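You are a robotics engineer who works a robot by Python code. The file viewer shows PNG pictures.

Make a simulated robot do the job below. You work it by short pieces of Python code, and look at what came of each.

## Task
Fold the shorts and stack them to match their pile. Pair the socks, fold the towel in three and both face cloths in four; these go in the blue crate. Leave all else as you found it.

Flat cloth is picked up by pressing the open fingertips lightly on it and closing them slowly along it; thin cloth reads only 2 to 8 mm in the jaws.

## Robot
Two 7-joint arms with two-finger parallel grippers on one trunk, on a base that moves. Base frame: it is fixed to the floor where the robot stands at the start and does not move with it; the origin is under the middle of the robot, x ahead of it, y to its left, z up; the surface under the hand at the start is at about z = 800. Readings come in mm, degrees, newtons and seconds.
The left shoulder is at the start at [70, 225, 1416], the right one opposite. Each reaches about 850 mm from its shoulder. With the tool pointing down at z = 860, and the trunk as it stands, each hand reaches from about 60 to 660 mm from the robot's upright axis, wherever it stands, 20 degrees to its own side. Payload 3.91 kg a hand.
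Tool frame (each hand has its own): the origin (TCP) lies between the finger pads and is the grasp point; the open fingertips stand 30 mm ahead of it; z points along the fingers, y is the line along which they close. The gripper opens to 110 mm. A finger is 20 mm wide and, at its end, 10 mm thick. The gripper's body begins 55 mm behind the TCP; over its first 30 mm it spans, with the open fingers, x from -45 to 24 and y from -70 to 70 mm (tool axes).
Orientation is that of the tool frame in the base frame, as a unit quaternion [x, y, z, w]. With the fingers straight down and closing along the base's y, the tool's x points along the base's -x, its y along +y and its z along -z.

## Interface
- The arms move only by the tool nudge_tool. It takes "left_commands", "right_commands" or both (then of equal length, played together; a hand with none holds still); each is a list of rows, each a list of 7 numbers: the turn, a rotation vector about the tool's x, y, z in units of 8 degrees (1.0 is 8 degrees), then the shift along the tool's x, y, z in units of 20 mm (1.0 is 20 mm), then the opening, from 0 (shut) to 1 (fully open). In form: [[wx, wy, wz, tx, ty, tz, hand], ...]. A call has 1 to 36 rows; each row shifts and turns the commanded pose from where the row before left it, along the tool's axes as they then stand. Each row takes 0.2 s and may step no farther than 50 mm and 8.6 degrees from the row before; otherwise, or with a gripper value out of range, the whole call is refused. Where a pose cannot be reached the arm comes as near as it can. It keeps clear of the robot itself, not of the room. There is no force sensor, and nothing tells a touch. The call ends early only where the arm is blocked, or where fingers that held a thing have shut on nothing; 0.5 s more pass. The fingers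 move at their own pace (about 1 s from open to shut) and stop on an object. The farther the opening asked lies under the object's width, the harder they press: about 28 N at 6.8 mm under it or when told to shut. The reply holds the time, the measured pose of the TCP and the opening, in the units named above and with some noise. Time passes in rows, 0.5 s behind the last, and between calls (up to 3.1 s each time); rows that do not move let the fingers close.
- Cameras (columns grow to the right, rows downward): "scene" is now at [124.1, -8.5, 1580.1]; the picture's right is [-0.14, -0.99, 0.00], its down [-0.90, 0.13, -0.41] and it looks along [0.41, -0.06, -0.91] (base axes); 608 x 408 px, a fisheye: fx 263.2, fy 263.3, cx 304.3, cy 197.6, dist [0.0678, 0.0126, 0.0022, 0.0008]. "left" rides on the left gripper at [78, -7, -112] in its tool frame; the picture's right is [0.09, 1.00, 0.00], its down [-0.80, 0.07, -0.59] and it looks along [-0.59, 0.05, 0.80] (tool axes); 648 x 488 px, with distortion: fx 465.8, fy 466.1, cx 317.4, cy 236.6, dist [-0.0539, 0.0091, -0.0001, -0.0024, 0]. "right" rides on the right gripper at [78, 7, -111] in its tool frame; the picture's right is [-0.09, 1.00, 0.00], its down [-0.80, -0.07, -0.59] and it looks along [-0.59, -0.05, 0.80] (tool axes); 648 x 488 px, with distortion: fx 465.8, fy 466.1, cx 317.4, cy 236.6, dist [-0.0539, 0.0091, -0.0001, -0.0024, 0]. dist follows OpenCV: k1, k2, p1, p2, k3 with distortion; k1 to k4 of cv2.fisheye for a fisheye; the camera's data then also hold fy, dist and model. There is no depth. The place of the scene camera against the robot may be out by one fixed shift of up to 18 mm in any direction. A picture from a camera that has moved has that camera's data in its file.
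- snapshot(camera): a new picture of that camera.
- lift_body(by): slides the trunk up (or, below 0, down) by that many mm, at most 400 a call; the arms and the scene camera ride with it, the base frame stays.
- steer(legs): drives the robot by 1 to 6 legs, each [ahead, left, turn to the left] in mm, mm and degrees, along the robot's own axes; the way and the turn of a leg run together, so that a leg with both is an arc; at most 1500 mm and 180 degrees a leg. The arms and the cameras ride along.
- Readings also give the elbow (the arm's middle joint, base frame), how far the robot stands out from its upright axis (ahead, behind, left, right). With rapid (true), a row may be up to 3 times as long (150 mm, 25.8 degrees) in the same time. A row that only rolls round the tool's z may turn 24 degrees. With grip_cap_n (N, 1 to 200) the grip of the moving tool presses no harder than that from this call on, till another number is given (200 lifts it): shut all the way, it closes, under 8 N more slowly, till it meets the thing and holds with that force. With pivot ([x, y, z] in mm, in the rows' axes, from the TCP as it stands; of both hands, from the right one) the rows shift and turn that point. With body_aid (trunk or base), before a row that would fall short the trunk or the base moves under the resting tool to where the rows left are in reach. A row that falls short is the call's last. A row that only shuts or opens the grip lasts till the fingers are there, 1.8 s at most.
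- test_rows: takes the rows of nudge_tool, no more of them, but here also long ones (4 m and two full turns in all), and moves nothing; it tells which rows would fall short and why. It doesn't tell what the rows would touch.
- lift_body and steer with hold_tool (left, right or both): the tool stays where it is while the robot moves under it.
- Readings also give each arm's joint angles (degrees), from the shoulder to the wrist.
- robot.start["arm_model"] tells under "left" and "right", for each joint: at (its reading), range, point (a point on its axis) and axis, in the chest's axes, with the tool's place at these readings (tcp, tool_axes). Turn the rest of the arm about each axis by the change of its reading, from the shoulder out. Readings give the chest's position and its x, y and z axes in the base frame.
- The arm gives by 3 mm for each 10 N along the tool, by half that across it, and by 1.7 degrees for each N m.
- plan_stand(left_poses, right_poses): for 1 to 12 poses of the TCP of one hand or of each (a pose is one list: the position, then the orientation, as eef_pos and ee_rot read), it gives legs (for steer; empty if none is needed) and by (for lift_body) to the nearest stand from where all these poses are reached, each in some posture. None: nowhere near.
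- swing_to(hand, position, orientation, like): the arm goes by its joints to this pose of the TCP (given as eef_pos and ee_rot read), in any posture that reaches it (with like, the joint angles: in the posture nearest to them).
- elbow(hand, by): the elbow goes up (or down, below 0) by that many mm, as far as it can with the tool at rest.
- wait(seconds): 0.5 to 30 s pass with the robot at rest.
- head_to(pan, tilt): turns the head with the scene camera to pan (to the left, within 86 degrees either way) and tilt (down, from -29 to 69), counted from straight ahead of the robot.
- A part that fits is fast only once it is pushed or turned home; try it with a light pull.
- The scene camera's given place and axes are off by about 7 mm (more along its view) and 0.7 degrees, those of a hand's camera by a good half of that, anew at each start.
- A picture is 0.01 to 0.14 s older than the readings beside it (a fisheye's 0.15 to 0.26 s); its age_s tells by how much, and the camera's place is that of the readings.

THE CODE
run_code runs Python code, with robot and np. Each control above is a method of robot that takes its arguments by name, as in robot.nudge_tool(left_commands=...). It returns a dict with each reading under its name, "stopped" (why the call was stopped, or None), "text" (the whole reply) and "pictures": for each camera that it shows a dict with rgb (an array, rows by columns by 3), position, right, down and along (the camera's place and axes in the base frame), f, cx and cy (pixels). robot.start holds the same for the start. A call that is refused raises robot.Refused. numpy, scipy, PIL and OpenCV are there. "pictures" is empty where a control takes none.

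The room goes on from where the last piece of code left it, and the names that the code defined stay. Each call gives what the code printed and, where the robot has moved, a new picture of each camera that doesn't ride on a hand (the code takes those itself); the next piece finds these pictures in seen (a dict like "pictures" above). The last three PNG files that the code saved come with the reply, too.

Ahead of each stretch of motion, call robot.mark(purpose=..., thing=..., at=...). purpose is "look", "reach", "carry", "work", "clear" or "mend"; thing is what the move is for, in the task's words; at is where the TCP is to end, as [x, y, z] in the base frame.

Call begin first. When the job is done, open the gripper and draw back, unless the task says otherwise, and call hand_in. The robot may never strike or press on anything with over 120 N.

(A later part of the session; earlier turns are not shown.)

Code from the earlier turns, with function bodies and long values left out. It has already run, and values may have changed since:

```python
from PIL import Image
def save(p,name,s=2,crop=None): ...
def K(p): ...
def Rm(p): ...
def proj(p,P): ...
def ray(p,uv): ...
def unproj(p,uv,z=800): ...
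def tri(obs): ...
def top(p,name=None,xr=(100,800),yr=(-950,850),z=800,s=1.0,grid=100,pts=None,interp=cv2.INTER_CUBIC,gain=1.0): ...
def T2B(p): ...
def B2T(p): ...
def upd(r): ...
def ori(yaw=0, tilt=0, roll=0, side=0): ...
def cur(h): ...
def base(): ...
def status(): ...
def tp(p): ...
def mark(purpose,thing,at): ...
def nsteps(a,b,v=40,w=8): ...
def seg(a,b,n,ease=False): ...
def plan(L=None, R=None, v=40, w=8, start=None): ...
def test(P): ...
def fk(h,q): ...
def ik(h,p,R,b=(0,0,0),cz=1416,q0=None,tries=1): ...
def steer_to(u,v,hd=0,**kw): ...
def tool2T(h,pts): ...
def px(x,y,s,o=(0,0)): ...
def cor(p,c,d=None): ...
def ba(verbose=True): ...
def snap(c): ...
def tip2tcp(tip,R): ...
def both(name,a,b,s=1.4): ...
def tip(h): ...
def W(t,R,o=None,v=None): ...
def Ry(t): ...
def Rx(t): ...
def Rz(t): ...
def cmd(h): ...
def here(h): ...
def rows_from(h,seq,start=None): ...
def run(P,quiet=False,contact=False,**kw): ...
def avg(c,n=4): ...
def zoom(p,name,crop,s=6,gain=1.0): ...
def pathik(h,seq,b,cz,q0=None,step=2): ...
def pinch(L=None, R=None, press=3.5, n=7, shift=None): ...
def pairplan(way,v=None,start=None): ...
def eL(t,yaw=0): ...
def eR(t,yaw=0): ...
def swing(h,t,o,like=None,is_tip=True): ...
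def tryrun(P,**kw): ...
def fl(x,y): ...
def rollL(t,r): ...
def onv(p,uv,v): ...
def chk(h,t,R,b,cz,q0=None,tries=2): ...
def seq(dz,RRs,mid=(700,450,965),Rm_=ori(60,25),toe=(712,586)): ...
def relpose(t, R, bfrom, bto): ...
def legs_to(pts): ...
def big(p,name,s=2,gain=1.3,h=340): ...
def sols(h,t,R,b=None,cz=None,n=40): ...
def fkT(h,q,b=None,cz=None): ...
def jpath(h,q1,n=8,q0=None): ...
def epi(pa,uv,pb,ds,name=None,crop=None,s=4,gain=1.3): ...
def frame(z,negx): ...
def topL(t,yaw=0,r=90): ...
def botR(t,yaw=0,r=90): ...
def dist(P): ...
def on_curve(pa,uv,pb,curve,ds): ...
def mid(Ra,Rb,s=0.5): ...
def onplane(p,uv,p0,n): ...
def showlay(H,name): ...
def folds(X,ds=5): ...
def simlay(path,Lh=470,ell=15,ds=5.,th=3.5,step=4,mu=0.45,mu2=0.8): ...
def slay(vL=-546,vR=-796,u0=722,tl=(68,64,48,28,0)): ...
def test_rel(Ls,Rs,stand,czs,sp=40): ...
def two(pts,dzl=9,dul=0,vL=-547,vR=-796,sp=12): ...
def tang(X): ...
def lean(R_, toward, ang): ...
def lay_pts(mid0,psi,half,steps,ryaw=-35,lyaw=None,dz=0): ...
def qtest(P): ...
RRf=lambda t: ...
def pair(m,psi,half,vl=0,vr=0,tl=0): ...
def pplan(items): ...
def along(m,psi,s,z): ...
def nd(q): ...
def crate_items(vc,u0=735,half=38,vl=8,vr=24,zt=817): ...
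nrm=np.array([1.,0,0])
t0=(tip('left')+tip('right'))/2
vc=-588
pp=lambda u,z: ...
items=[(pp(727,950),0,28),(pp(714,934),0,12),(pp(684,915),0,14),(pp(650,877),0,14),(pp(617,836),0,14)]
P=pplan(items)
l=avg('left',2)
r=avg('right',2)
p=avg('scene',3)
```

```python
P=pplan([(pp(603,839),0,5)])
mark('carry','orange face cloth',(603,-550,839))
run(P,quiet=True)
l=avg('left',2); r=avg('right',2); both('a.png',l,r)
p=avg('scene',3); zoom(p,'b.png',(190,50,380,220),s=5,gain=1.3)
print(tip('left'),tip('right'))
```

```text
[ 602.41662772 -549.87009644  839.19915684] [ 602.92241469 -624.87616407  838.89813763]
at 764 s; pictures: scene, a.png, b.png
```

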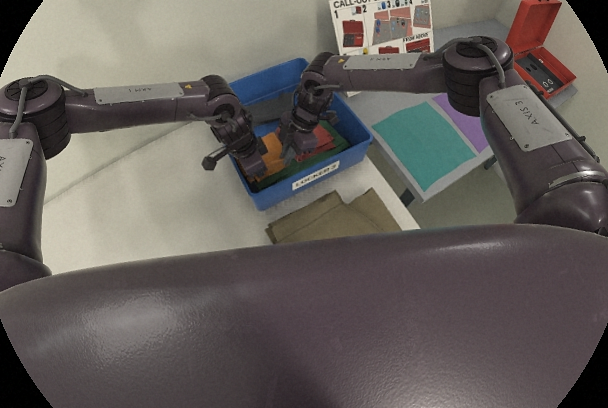

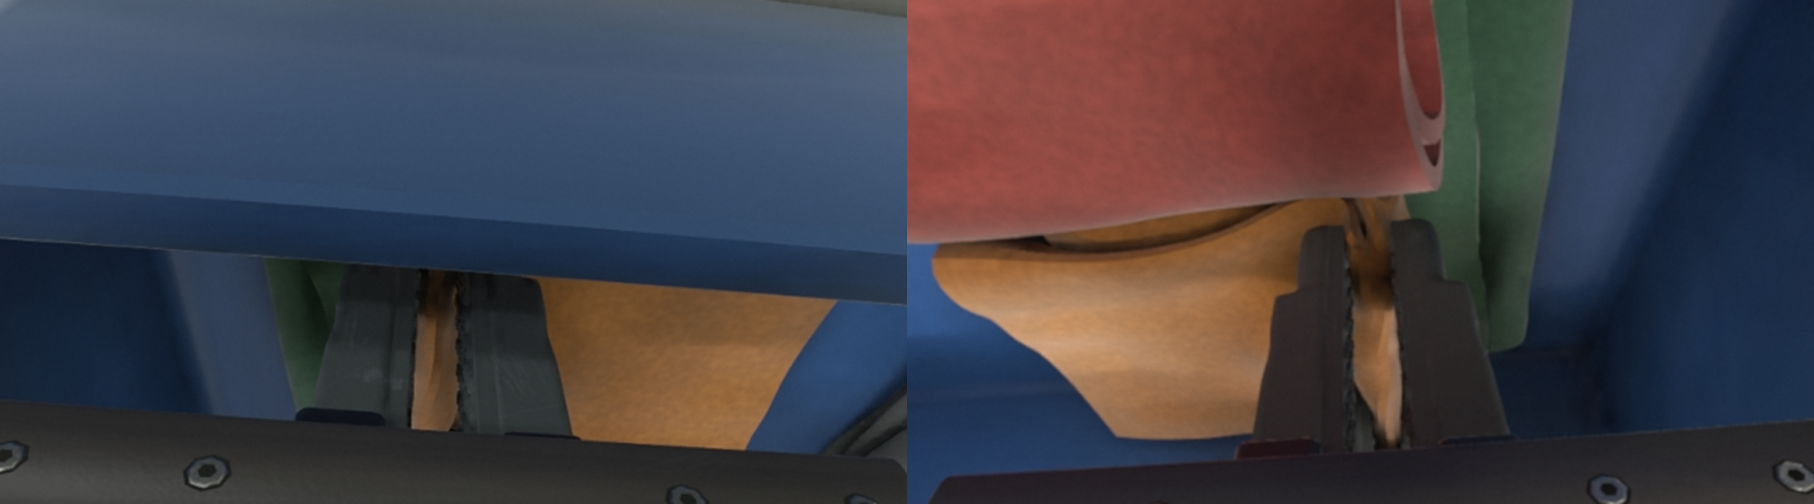

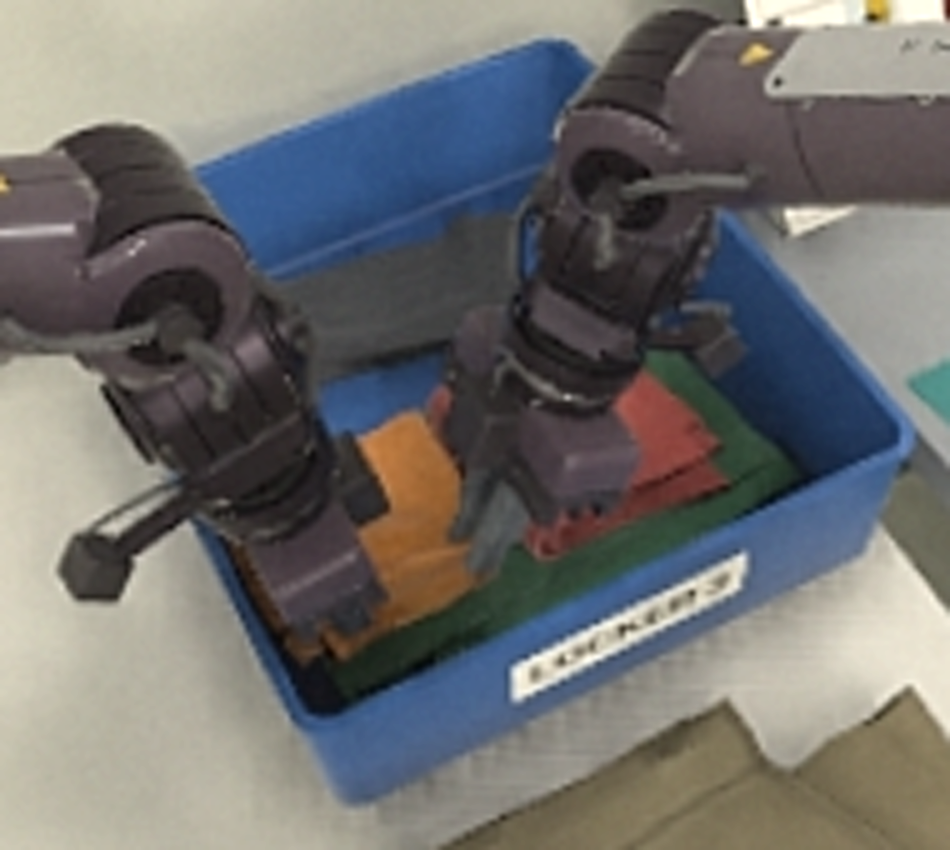

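```python
def pt(u,z,t,v=None,half=38,vl=8,vr=24):
    a_,b_=pair((u,vc if v is None else v,z),0,half,vl,vr)
    return (a_[0],lean(a_[1],0,t)),(b_[0],lean(b_[1],0,t))
print(pt(690,950,40)[0][1].apply([0,0,1]),pt(690,950,40)[1][1].apply([0,0,1]))
items=[(pt(635,885,10),0,18),(pt(675,935,28),0,18),(pt(690,955,42),0,18)]
lay=[(pt(690,925,42),0,12),(pt(672,912,40),0,12),(pt(645,885,30),0,14),(pt(625,860,18),0,14),(pt(612,839,5),0,14)]
print(qtest(pplan(items+lay)))
P=pplan(items)
mark('mend','orange face cloth',(690,-550,955))
tryrun(P)
l=avg('left',2); r=avg('right',2); both('a.png',l,r)
p=avg('scene',3); zoom(p,'b.png',(190,50,380,220),s=5,gain=1.3)
```

```text
[ 0.63653204 -0.1391731  -0.75858935] [ 0.5872157   0.40673664 -0.69981642]
every row is in reach
TEST {'left': 9, 'right': 9} every row is in reach
err {'left': array([-0.7, -1.1,  0.1]), 'right': array([-0.8, -0.8, -2. ])}
left [ 669.4 -547.   977.2] z [ 0.66 -0.14 -0.74] y [ 0.74 -0.01  0.67] open 8.3 elb [ 567. -279. 1346.] q [  99.   18. -124.  102.  -59.  -41.  100.]
right [ 670.9 -639.   973.4] z [ 0.6   0.41 -0.69] y [-0.75  0.   -0.66] open 9.2 elb [ 299. -894. 1284.] q [  86.   32. -114.   90.  -17.   -4.   24.]
t 766.3 base [ 122.7 -429.8  -21.4] chest z 1310.7 out [620.0, 260.0, 370.0, 450.0] stopped None
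at 768 s; pictures: scene, a.png, b.png
```

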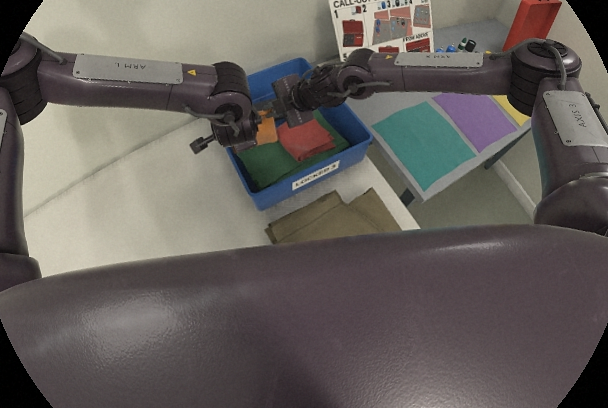

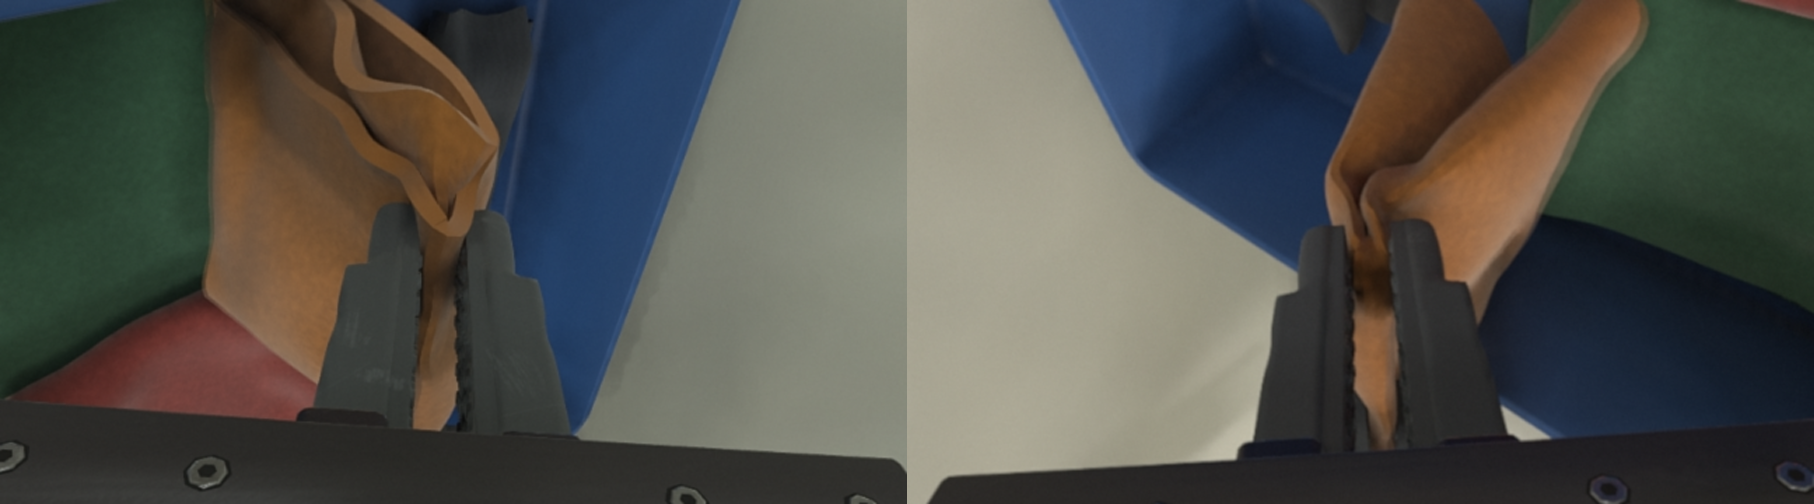

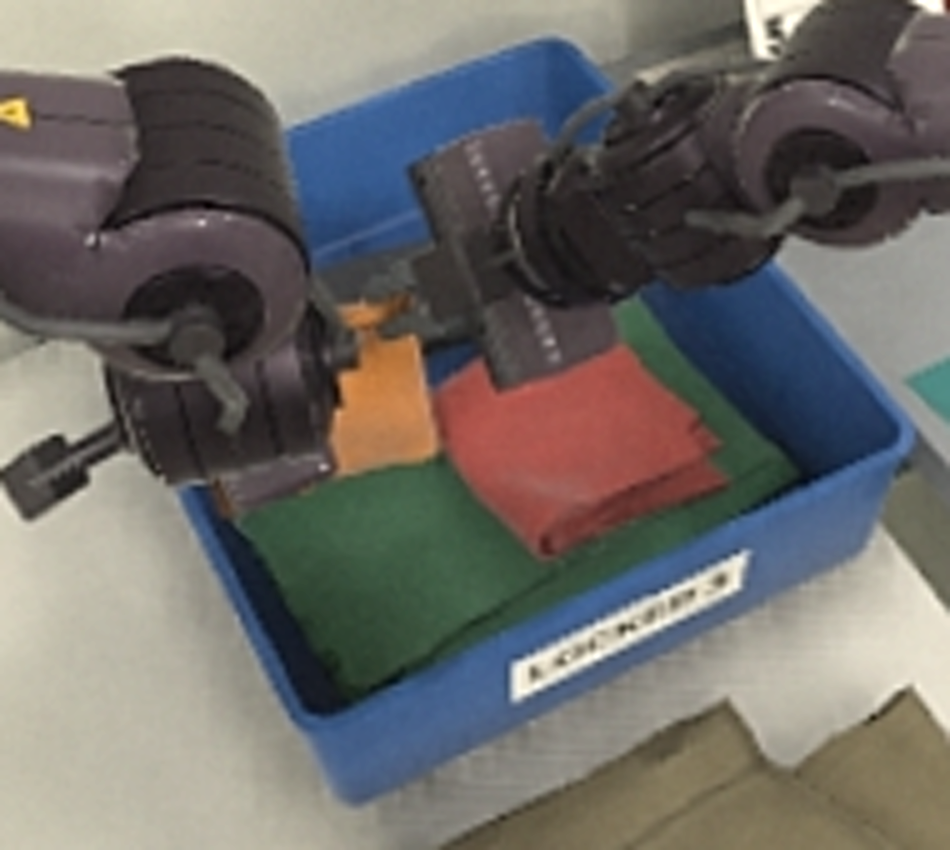

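```python
print(tri([(l,px(206,293,1.4)),(r,px(1640-907,8,1.4)),(p,px(438,457,5,(190,50)))]))
print(tri([(l,px(206,293,1.4)),(p,px(438,457,5,(190,50)))]))
print(tip('left'),tip('right'))
for xy in [(1530,30),(1542,214),(1600,222),(1700,258),(1810,306)]: print(xy,unproj(r,px(xy[0]-907,xy[1],1.4),815).round())
top(p,'a.png',xr=(480,940),yr=(-880,-440),z=817,s=2,grid=50,gain=1.3)
```

```text
(array([ 671.59180176, -635.98173462,  841.62863431]), [array([ 0.8, -3.2]), array([5.3, 2.1]), array([ 0.3, -0.7])])
(array([ 668.57697337, -633.88999419,  844.99721742]), [array([-2.1, -0.7]), array([-0. , -0.4])])
[ 689.32335047 -551.1561357   955.12243989] [ 688.90992317 -626.72257833  952.83465089]
(1530, 30) [[ 719. -595.  815.]]
(1542, 214) [[ 697. -502.  815.]]
(1600, 222) [[ 669. -516.  815.]]
(1700, 258) [[ 624. -525.  815.]]
(1810, 306) [[ 579. -529.  815.]]
at 768 s; pictures: a.png
```

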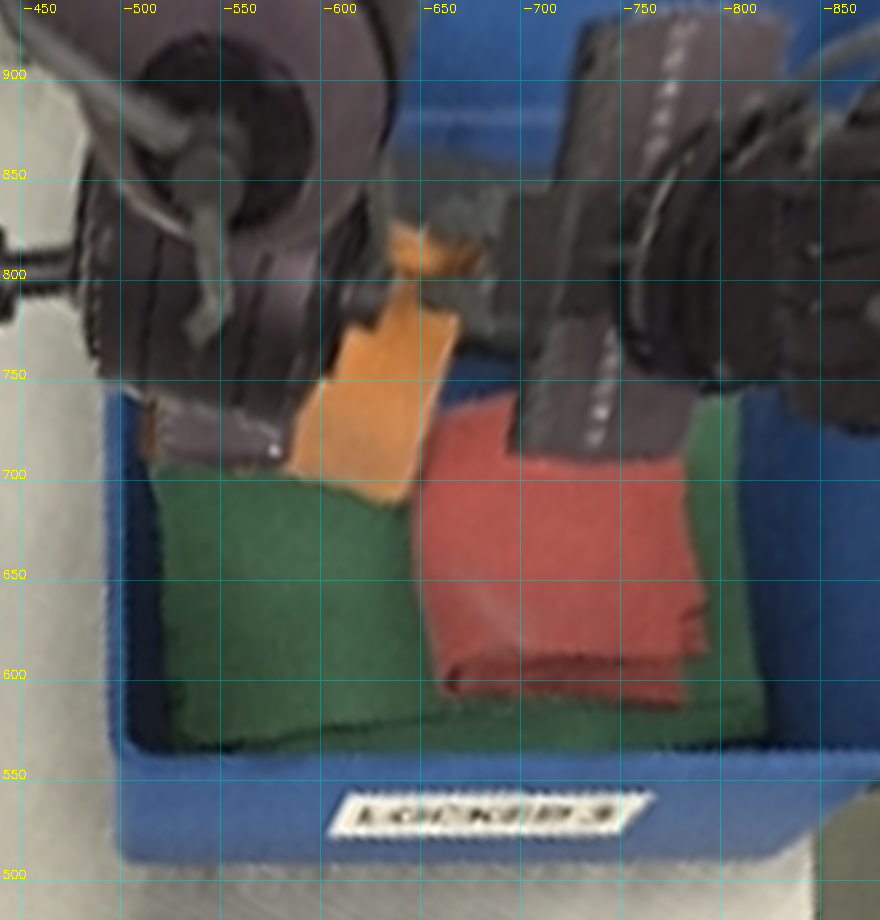

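```python
vc=-589
lay=[(pt(726,948,50),0,18),(pt(726,929,50),0,10),(pt(708,926,50),0,10),(pt(684,923,48),0,12),(pt(660,914,42),0,13),(pt(637,896,32),0,14),(pt(621,870,20),0,14),(pt(613,841,6),0,14)]
P=pplan(lay)
mark('mend','orange face cloth',(613,-551,841))
tryrun(P)
l=avg('left',2); r=avg('right',2); both('a.png',l,r)
p=avg('scene',3); zoom(p,'b.png',(190,50,380,220),s=5,gain=1.3)
```

```text
TEST {'left': 16, 'right': 16} every row is in reach
err {'left': array([0.7, 0.3, 1.4]), 'right': array([ 2.1,  0.2, -0.2])}
left [ 610.6 -546.5  871.9] z [ 0.11 -0.14 -0.98] y [0.99 0.   0.11] open 7.7 elb [ 568. -255. 1270.] q [  84.   23. -115.   88.  -54.  -11.   85.]
right [ 612.3 -639.   868.1] z [ 0.1   0.4  -0.91] y [-0.99 -0.   -0.11] open 8.6 elb [ 346. -838. 1256.] q [  81.   17. -116.   69.  -42.   18.   35.]
t 771.7 base [ 122.7 -429.8  -21.4] chest z 1310.0 out [600.0, 260.0, 400.0, 380.0] stopped None
at 772 s; pictures: scene, a.png, b.png
```

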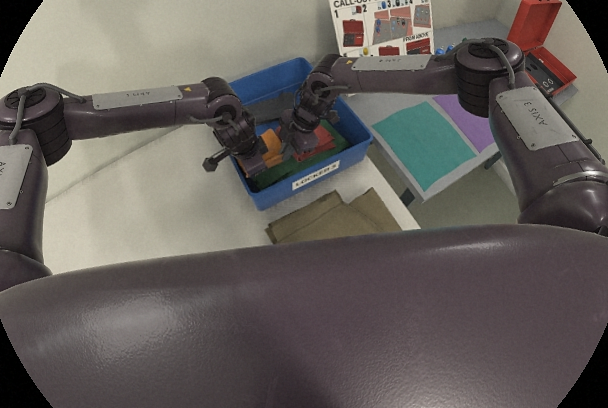

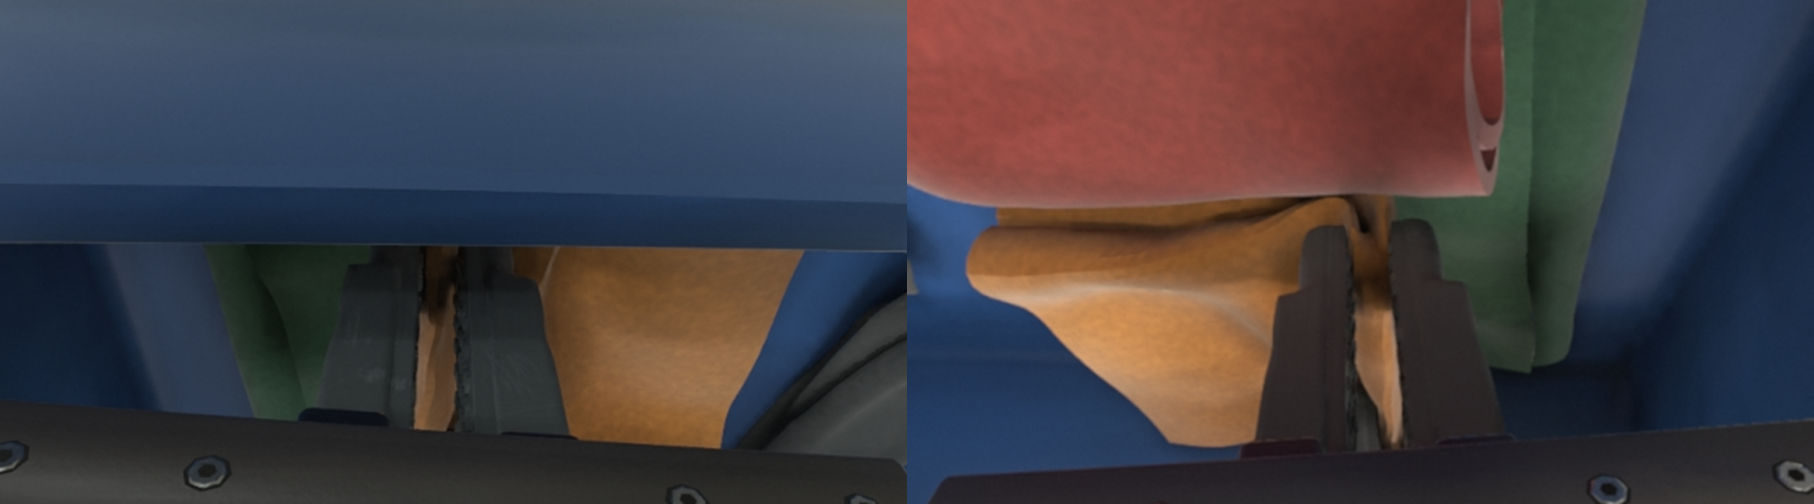

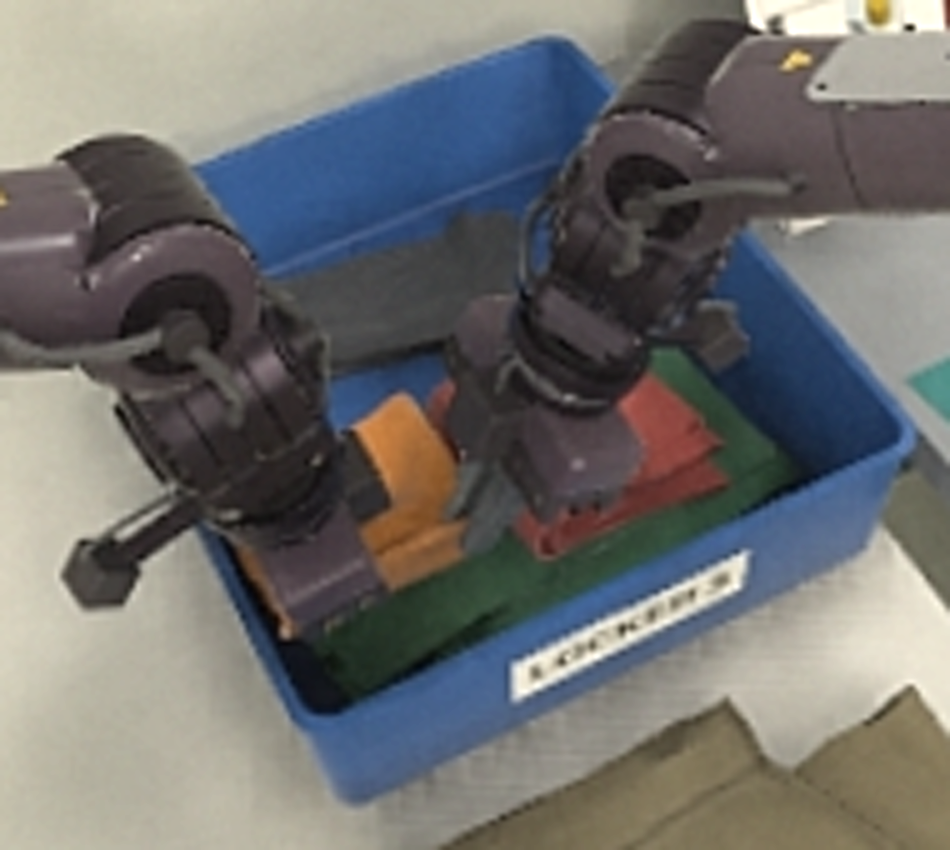

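```python
items=[(pt(610,844,4),32,-3),(pt(592,848,0),32,8),(pt(590,880,0),40,14),(pt(590,985,0),40,36)]
P=pplan(items)
mark('clear','orange face cloth',(590,-551,985))
tryrun(P)
l=avg('left',2); r=avg('right',2); both('a.png',l,r)
p=avg('scene',3); zoom(p,'b.png',(190,50,380,220),s=5,gain=1.3)
ims=[top(q,None,xr=(520,900),yr=(-860,-480),z=830,s=1.6,grid=50,gain=1.3) for q in (l,r,p)]
Image.fromarray(np.hstack(ims)).save('c.png')
```

```text
TEST {'left': 12, 'right': 12} every row is in reach
err {'left': array([ 0.4,  0. , -1.2]), 'right': array([-1.1, -1.9,  0.2])}
left [ 590.4 -546.8 1013.5] z [-0.   -0.14 -0.99] y [ 1.  0. -0.] open 40.5 elb [ 569. -230. 1342.] q [  97.   28. -106.  100.  -69.    4.   94.]
right [ 588.9 -641.1 1012.6] z [ 0.01  0.41 -0.91] y [-1.    0.   -0.01] open 40.7 elb [ 326. -868. 1337.] q [  96.   24. -110.   84.  -57.   25.   43.]
t 775.8 base [ 122.7 -429.8  -21.4] chest z 1312.1 out [590.0, 260.0, 420.0, 410.0] stopped None
at 776 s; pictures: scene, a.png, b.png, c.png
```

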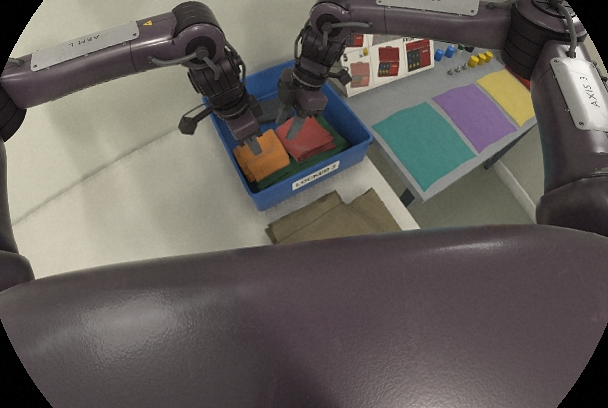

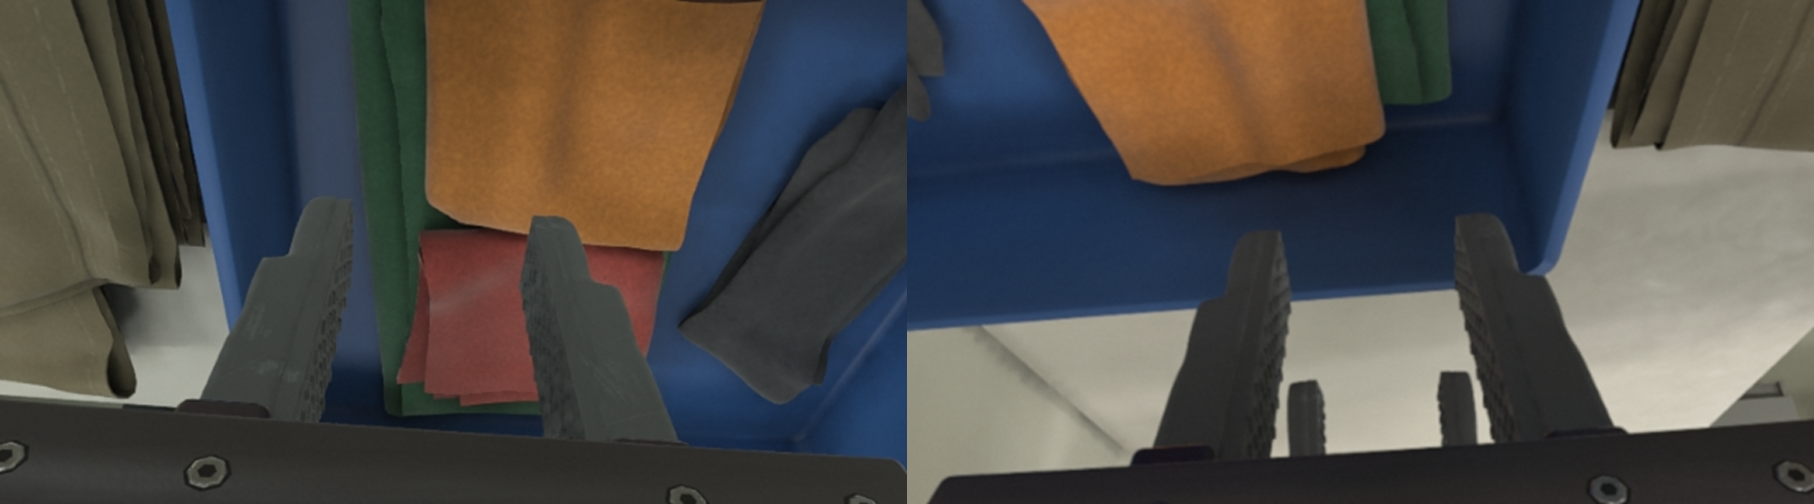

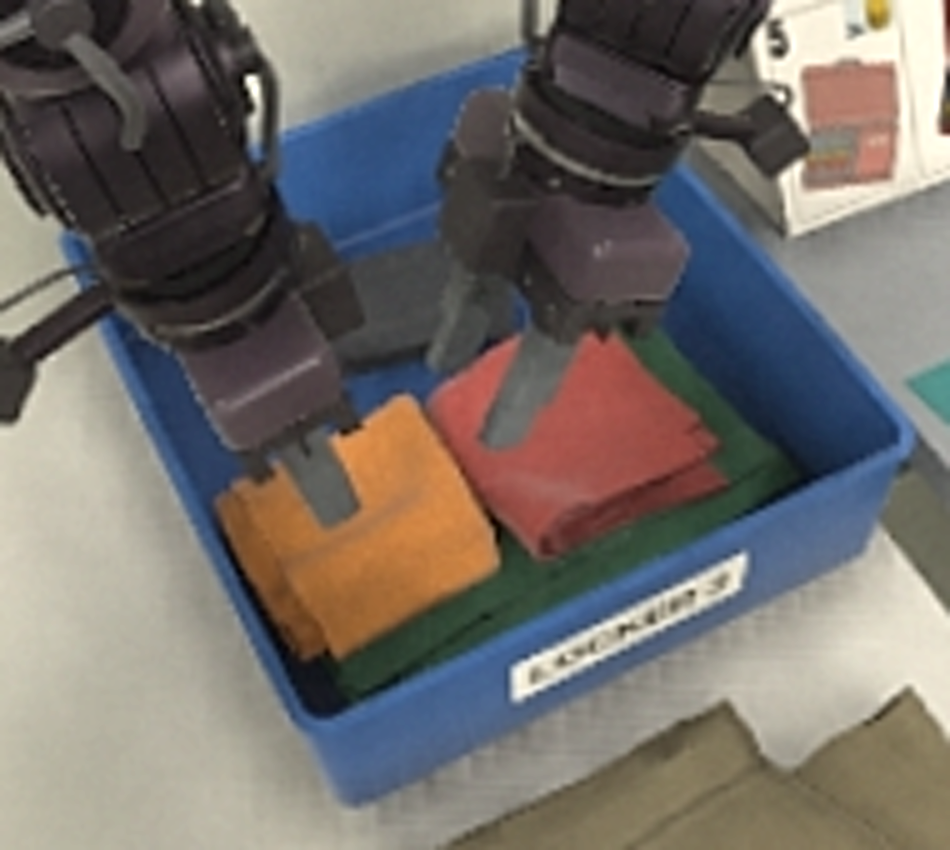

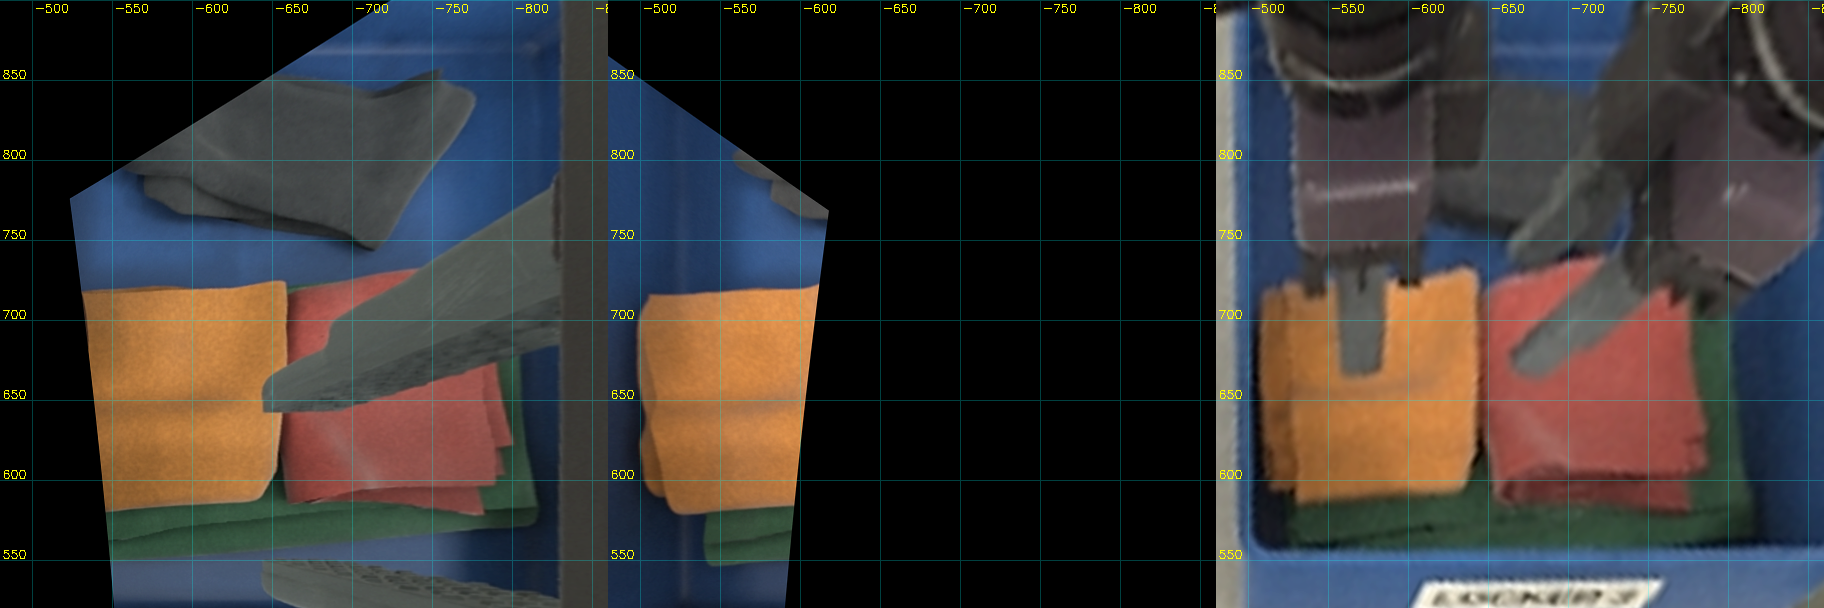

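```python
RA=eR(0,0)
P=plan(L=[W((560,-330,1000),eL(0,-10),44,36)],R=[W((607,-762,905),RA,36,30)])
mark('mend','red face cloth',(607,-762,905))
tryrun(P)
r=avg('right',3); big(r,'a.png',s=2,gain=1.4,h=488)
p=avg('scene',3); zoom(p,'b.png',(190,50,380,220),s=5,gain=1.3)
l_old=l
```

```text
TEST {'left': 7, 'right': 7} every row is in reach
err {'left': array([ 0.8, -0.2, -0.6]), 'right': array([-0.7, -0.6,  0.1])}
left [ 560.8 -330.2 1029.4] z [-0.  0. -1.] y [ 0.98 -0.18 -0.  ] open 43.6 elb [ 497.  -56. 1355.] q [ 111.   64. -117.  128.  -78.    2.   73.]
right [ 606.3 -762.6  935.1] z [-0.01 -0.   -1.  ] y [-1.   -0.    0.01] open 37.6 elb [ 353. -834. 1330.] q [  96.   16. -125.   69.  -60.   17.   35.]
t 777.8 base [ 122.7 -429.8  -21.4] chest z 1310.7 out [630.0, 260.0, 560.0, 370.0] stopped None
at 778 s; pictures: scene, a.png, b.png
```

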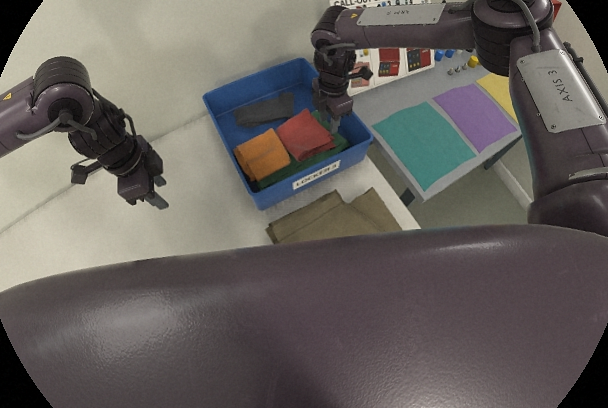

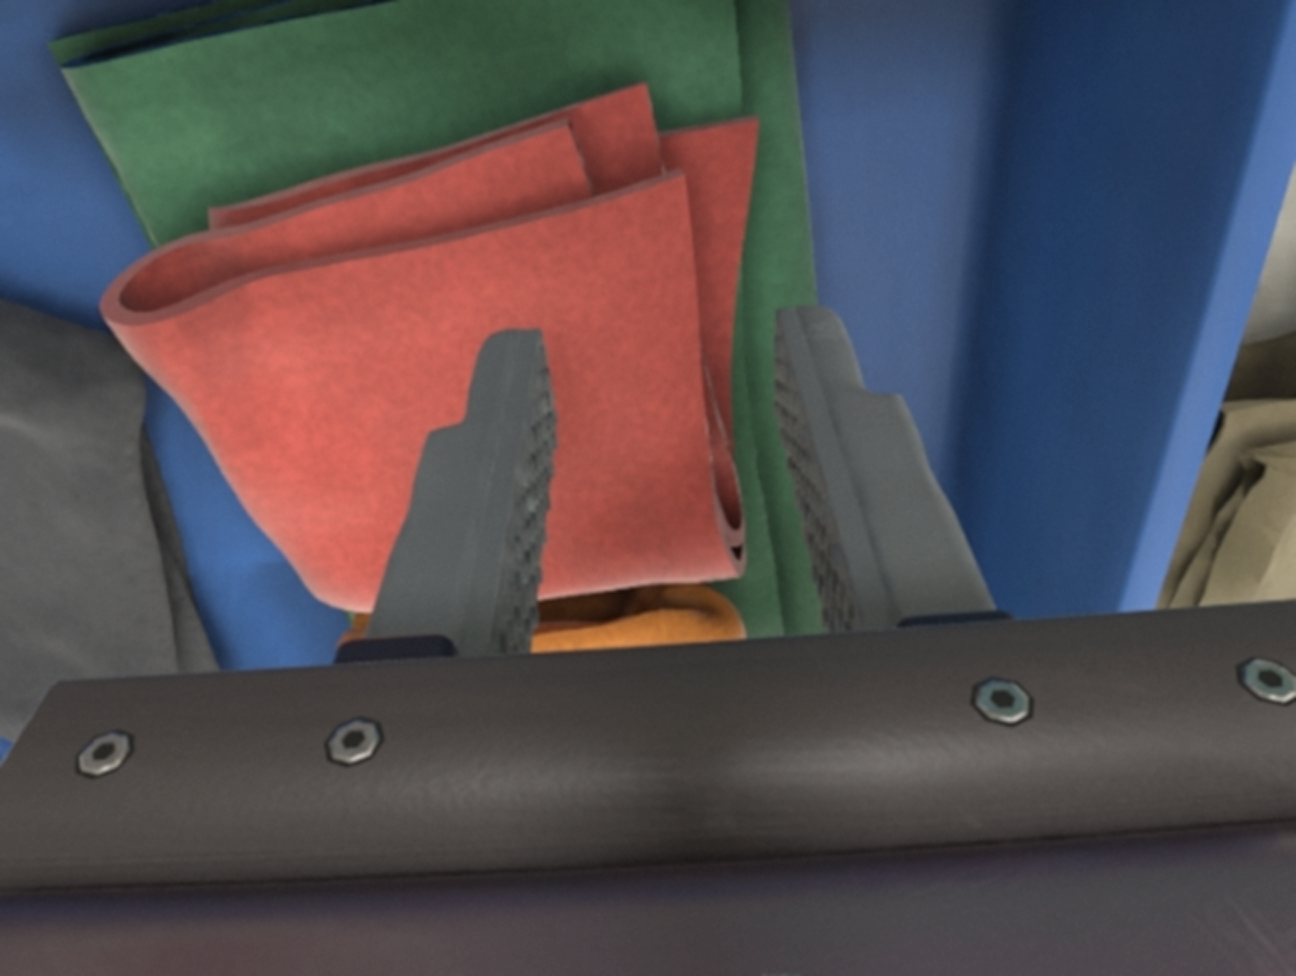

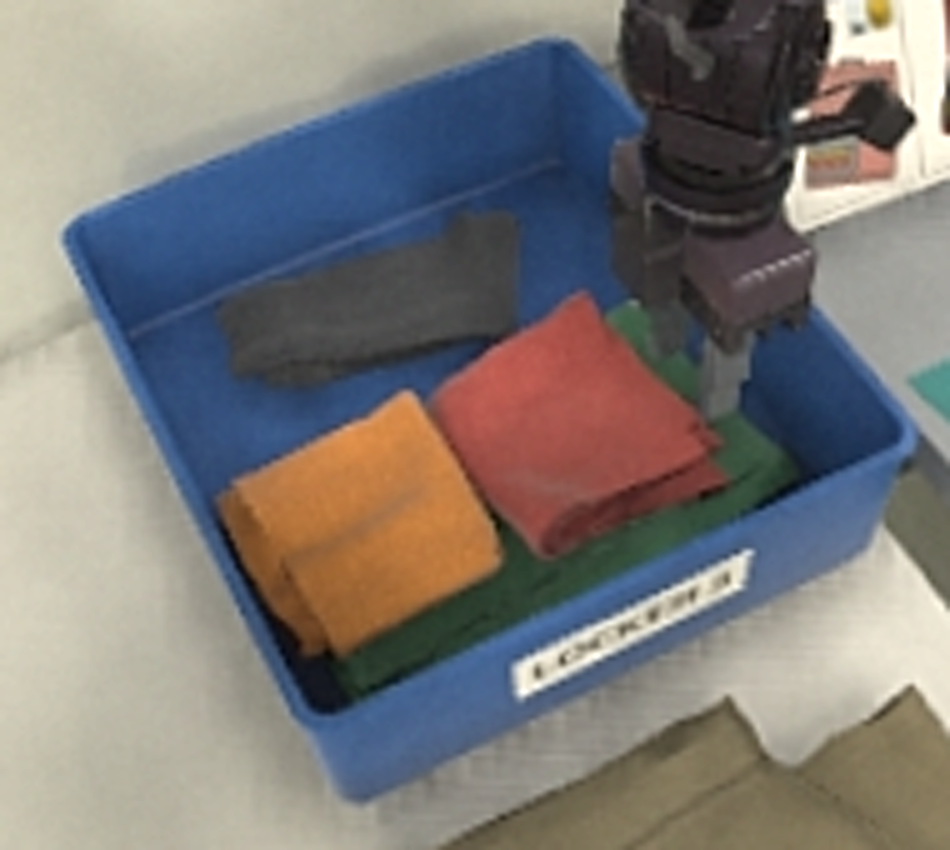

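```python
for nm,a1,b1 in [('L1',(399,384),(758,118)),('L4',(427,392),(684,175)),('L2?',(433,398),(646,85)),('L3?',(463,404),(569,122)),('towel corner',(386,414),None)]:
    if b1: print(nm,tri([(l_old,px(*a1,1.4)),(r,px(*b1,2))]))
zoom(l_old,'a.png',(260,150,420,310),s=6,gain=1.5)
for xy in [(684,175),(690,250),(700,350),(710,450),(730,545)]:
    print(xy,[unproj(r,px(*xy,2),z).round(1) for z in (826,834)])
print(tri([(r,px(684,175,2)),(p,px(713,453,5,(190,50)))]))
print(tri([(r,px(110,305,2)),(p,px(582,290,5,(190,50)))]))
```

```text
L1 (array([ 579.62961171, -781.88340234,  830.84987812]), [array([-0.7,  0. ]), array([-1.4,  0.2])])
L4 (array([ 597.49915469, -774.26402556,  842.37091904]), [array([-1., -0.]), array([-1.9,  0.3])])
L2? (array([ 603.30186597, -791.5668494 ,  832.53362261]), [array([0., 0.]), array([ 0., -0.])])
L3? (array([ 621.54057622, -787.04262189,  839.54831255]), [array([-1.2, -0.1]), array([-2.6,  0.4])])
(684, 175) [array([[ 596.1, -768.9,  826. ]]), array([[ 596.4, -771.5,  834. ]])]
(690, 250) [array([[ 595.8, -750. ,  826. ]]), array([[ 596.1, -753.4,  834. ]])]
(700, 350) [array([[ 594.8, -721.9,  826. ]]), array([[ 595.1, -726.2,  834. ]])]
(710, 450) [array([[ 593.6, -689.5,  826. ]]), array([[ 593.9, -695.1,  834. ]])]
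(730, 545) [array([[ 589. , -653.5,  826. ]]), array([[ 589.5, -660.4,  834. ]])]
(array([ 596.84294361, -773.46336657,  840.45585339]), [array([-0.5,  0.5]), array([0.1, 0. ])])
(array([ 728.56883078, -761.43415972,  855.72417416]), [array([-4.5,  2.2]), array([0.4, 0.6])])
at 778 s; pictures: a.png
```

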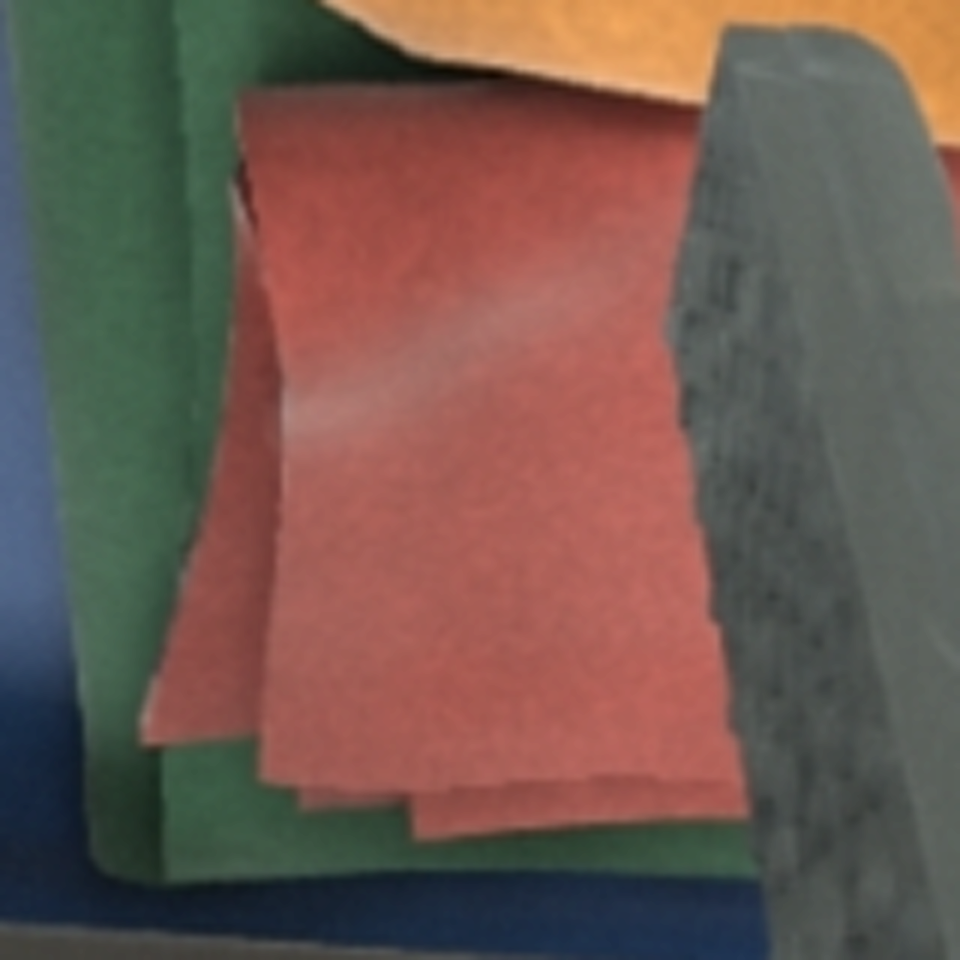

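```python
mark('mend','red face cloth',(615,-756,837))
ok=pinch(R=((602,-756,839.5),RA,36),press=3,n=7,shift={'right':[13,0,0]})
r=avg('right',2); big(r,'a.png',s=1.6,gain=1.4,h=400)
```

```text
right tip [ 615.3 -755.7  836.6] open 3.2
at 782 s; pictures: scene, a.png
```

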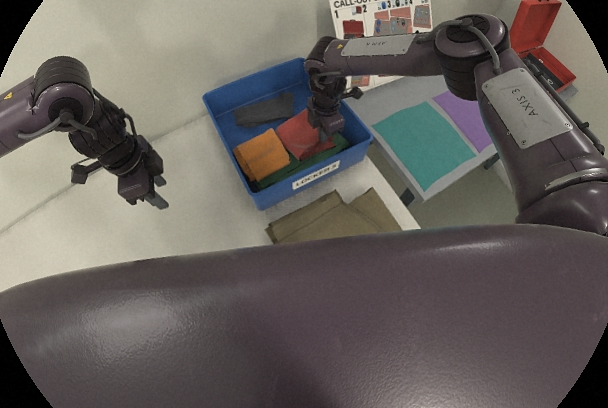

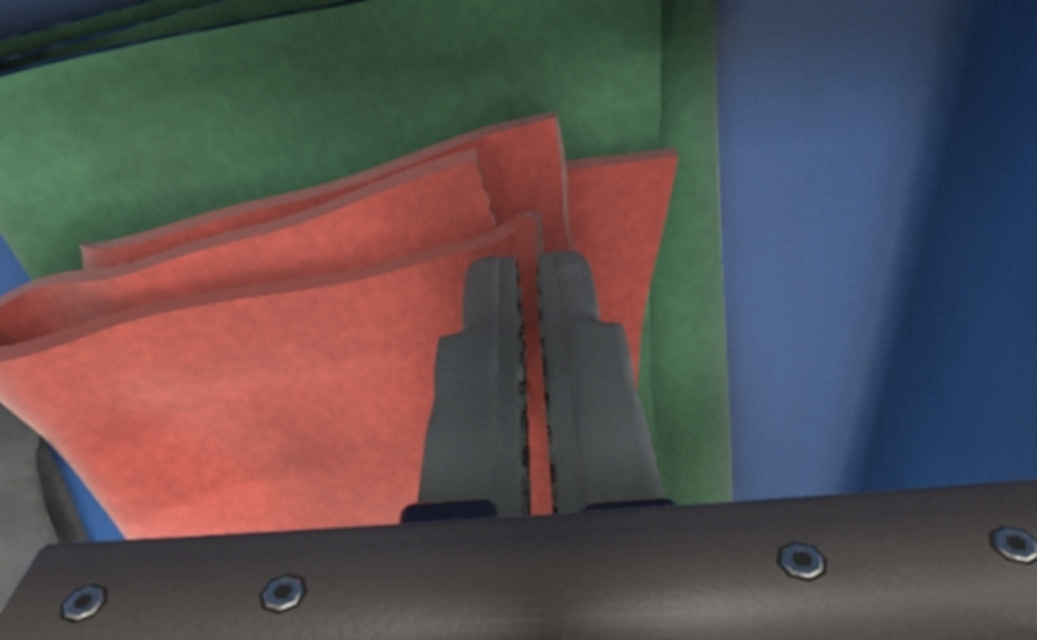

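```python
P=plan(R=[W((620,-754,865),RA,0,10),W((650,-725,950),RA,0,18),W((660,-715,1010),RA,0,20)])
mark('mend','red face cloth',(660,-715,1010))
tryrun(P)
r=avg('right',2); big(r,'a.png',s=1.6,gain=1.4,h=400)
p=avg('scene',3); zoom(p,'b.png',(190,30,380,220),s=5,gain=1.3)
```

```text
TEST {'right': 13} every row is in reach
err {'right': array([ 0.2, -0.2,  0.1])}
left [ 560.8 -329.6 1029.4] z [-0.  0. -1.] y [ 0.98 -0.18 -0.  ] open 43.6 elb [ 497.  -56. 1355.] q [ 111.   64. -117.  128.  -78.    2.   73.]
right [ 660.2 -715.2 1040.1] z [-0. -0. -1.] y [-1. -0.  0.] open 3.2 elb [ 376. -782. 1368.] q [ 103.    5. -119.   57.  -73.   26.   32.]
t 786.0 base [ 122.7 -429.8  -21.4] chest z 1310.7 out [670.0, 260.0, 560.0, 310.0] stopped None
at 786 s; pictures: scene, a.png, b.png
```

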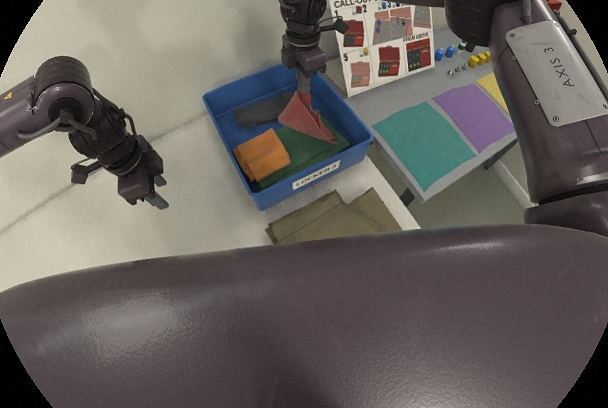

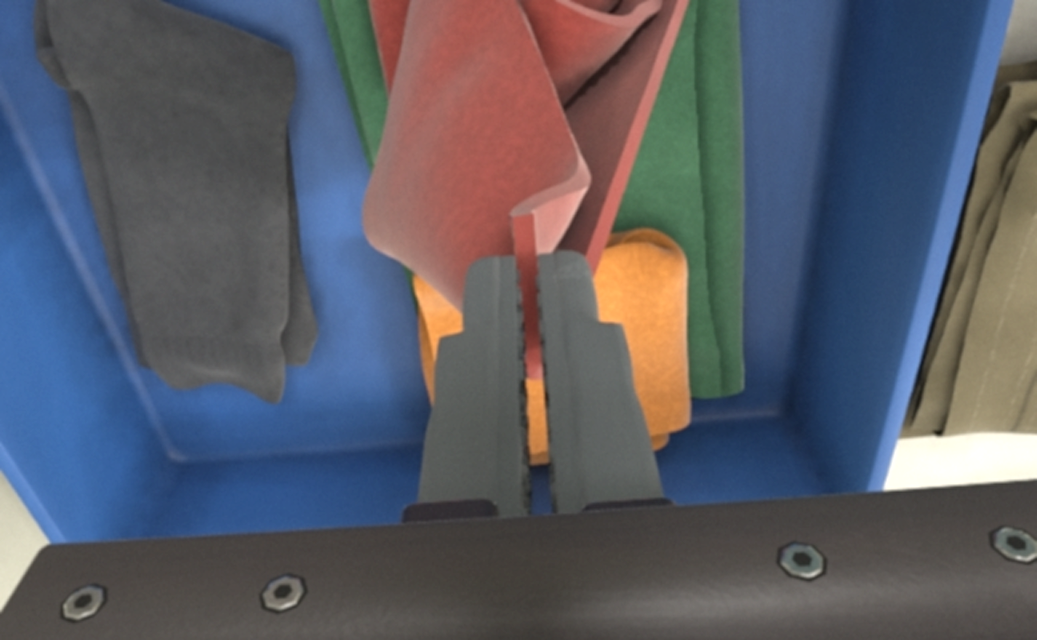

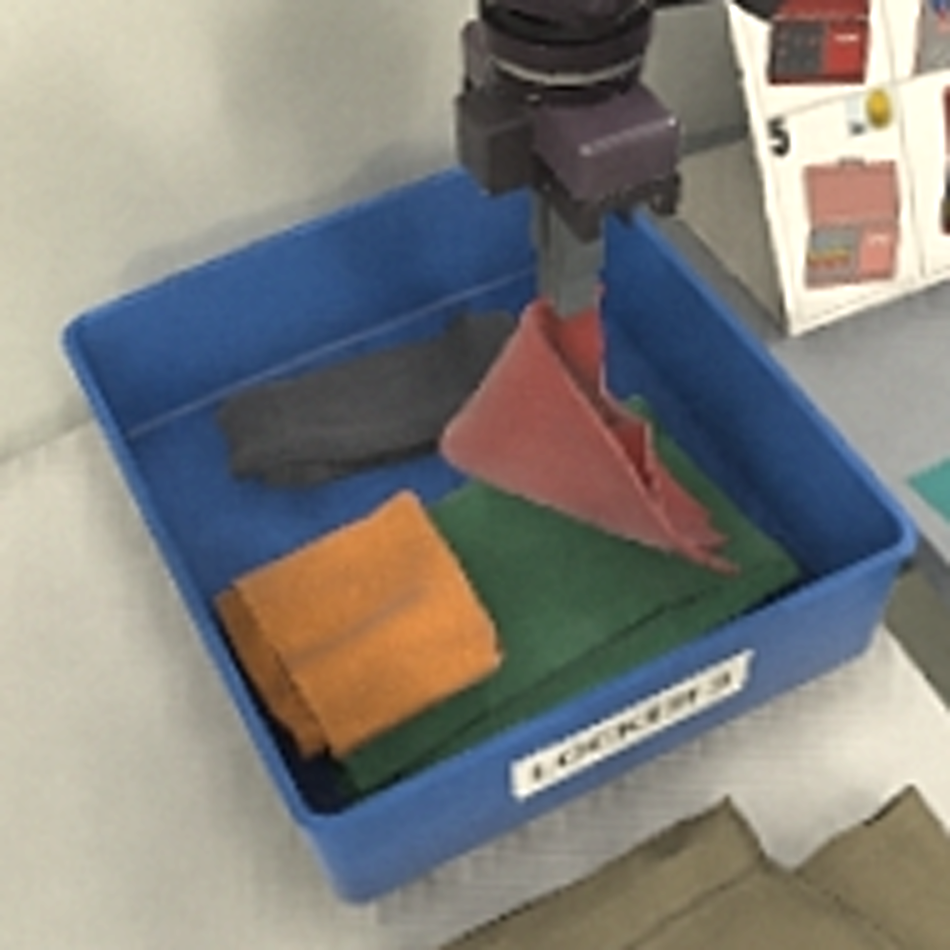

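```python
R1=lean(RA,30,20); R2=lean(RA,30,45)
P=plan(R=[W((650,-735,1130),R1,0,24),W((640,-730,1250),R2,0,28)])
mark('mend','red face cloth',(640,-730,1250))
tryrun(P)
r=avg('right',2); big(r,'a.png',s=1.6,gain=1.4,h=400)
p=avg('scene',3); zoom(p,'b.png',(190,0,420,230),s=4,gain=1.3)
```

```text
TEST {'right': 11} every row is in reach
err {'right': array([-1.2,  0.3,  0.2])}
left [ 560.3 -330.4 1029.6] z [-0.  0. -1.] y [ 0.98 -0.18 -0.  ] open 43.6 elb [ 497.  -56. 1355.] q [ 111.   64. -117.  127.  -78.    2.   73.]
right [ 620.5 -740.3 1271.4] z [ 0.62  0.35 -0.71] y [-0.78  0.13 -0.61] open 3.2 elb [ 191. -940. 1398.] q [116.  52. -96. 103. -54.  15.  42.]
t 789.2 base [ 122.7 -429.8  -21.4] chest z 1310.1 out [610.0, 260.0, 560.0, 520.0] stopped None
at 792 s; pictures: scene, a.png, b.png
```

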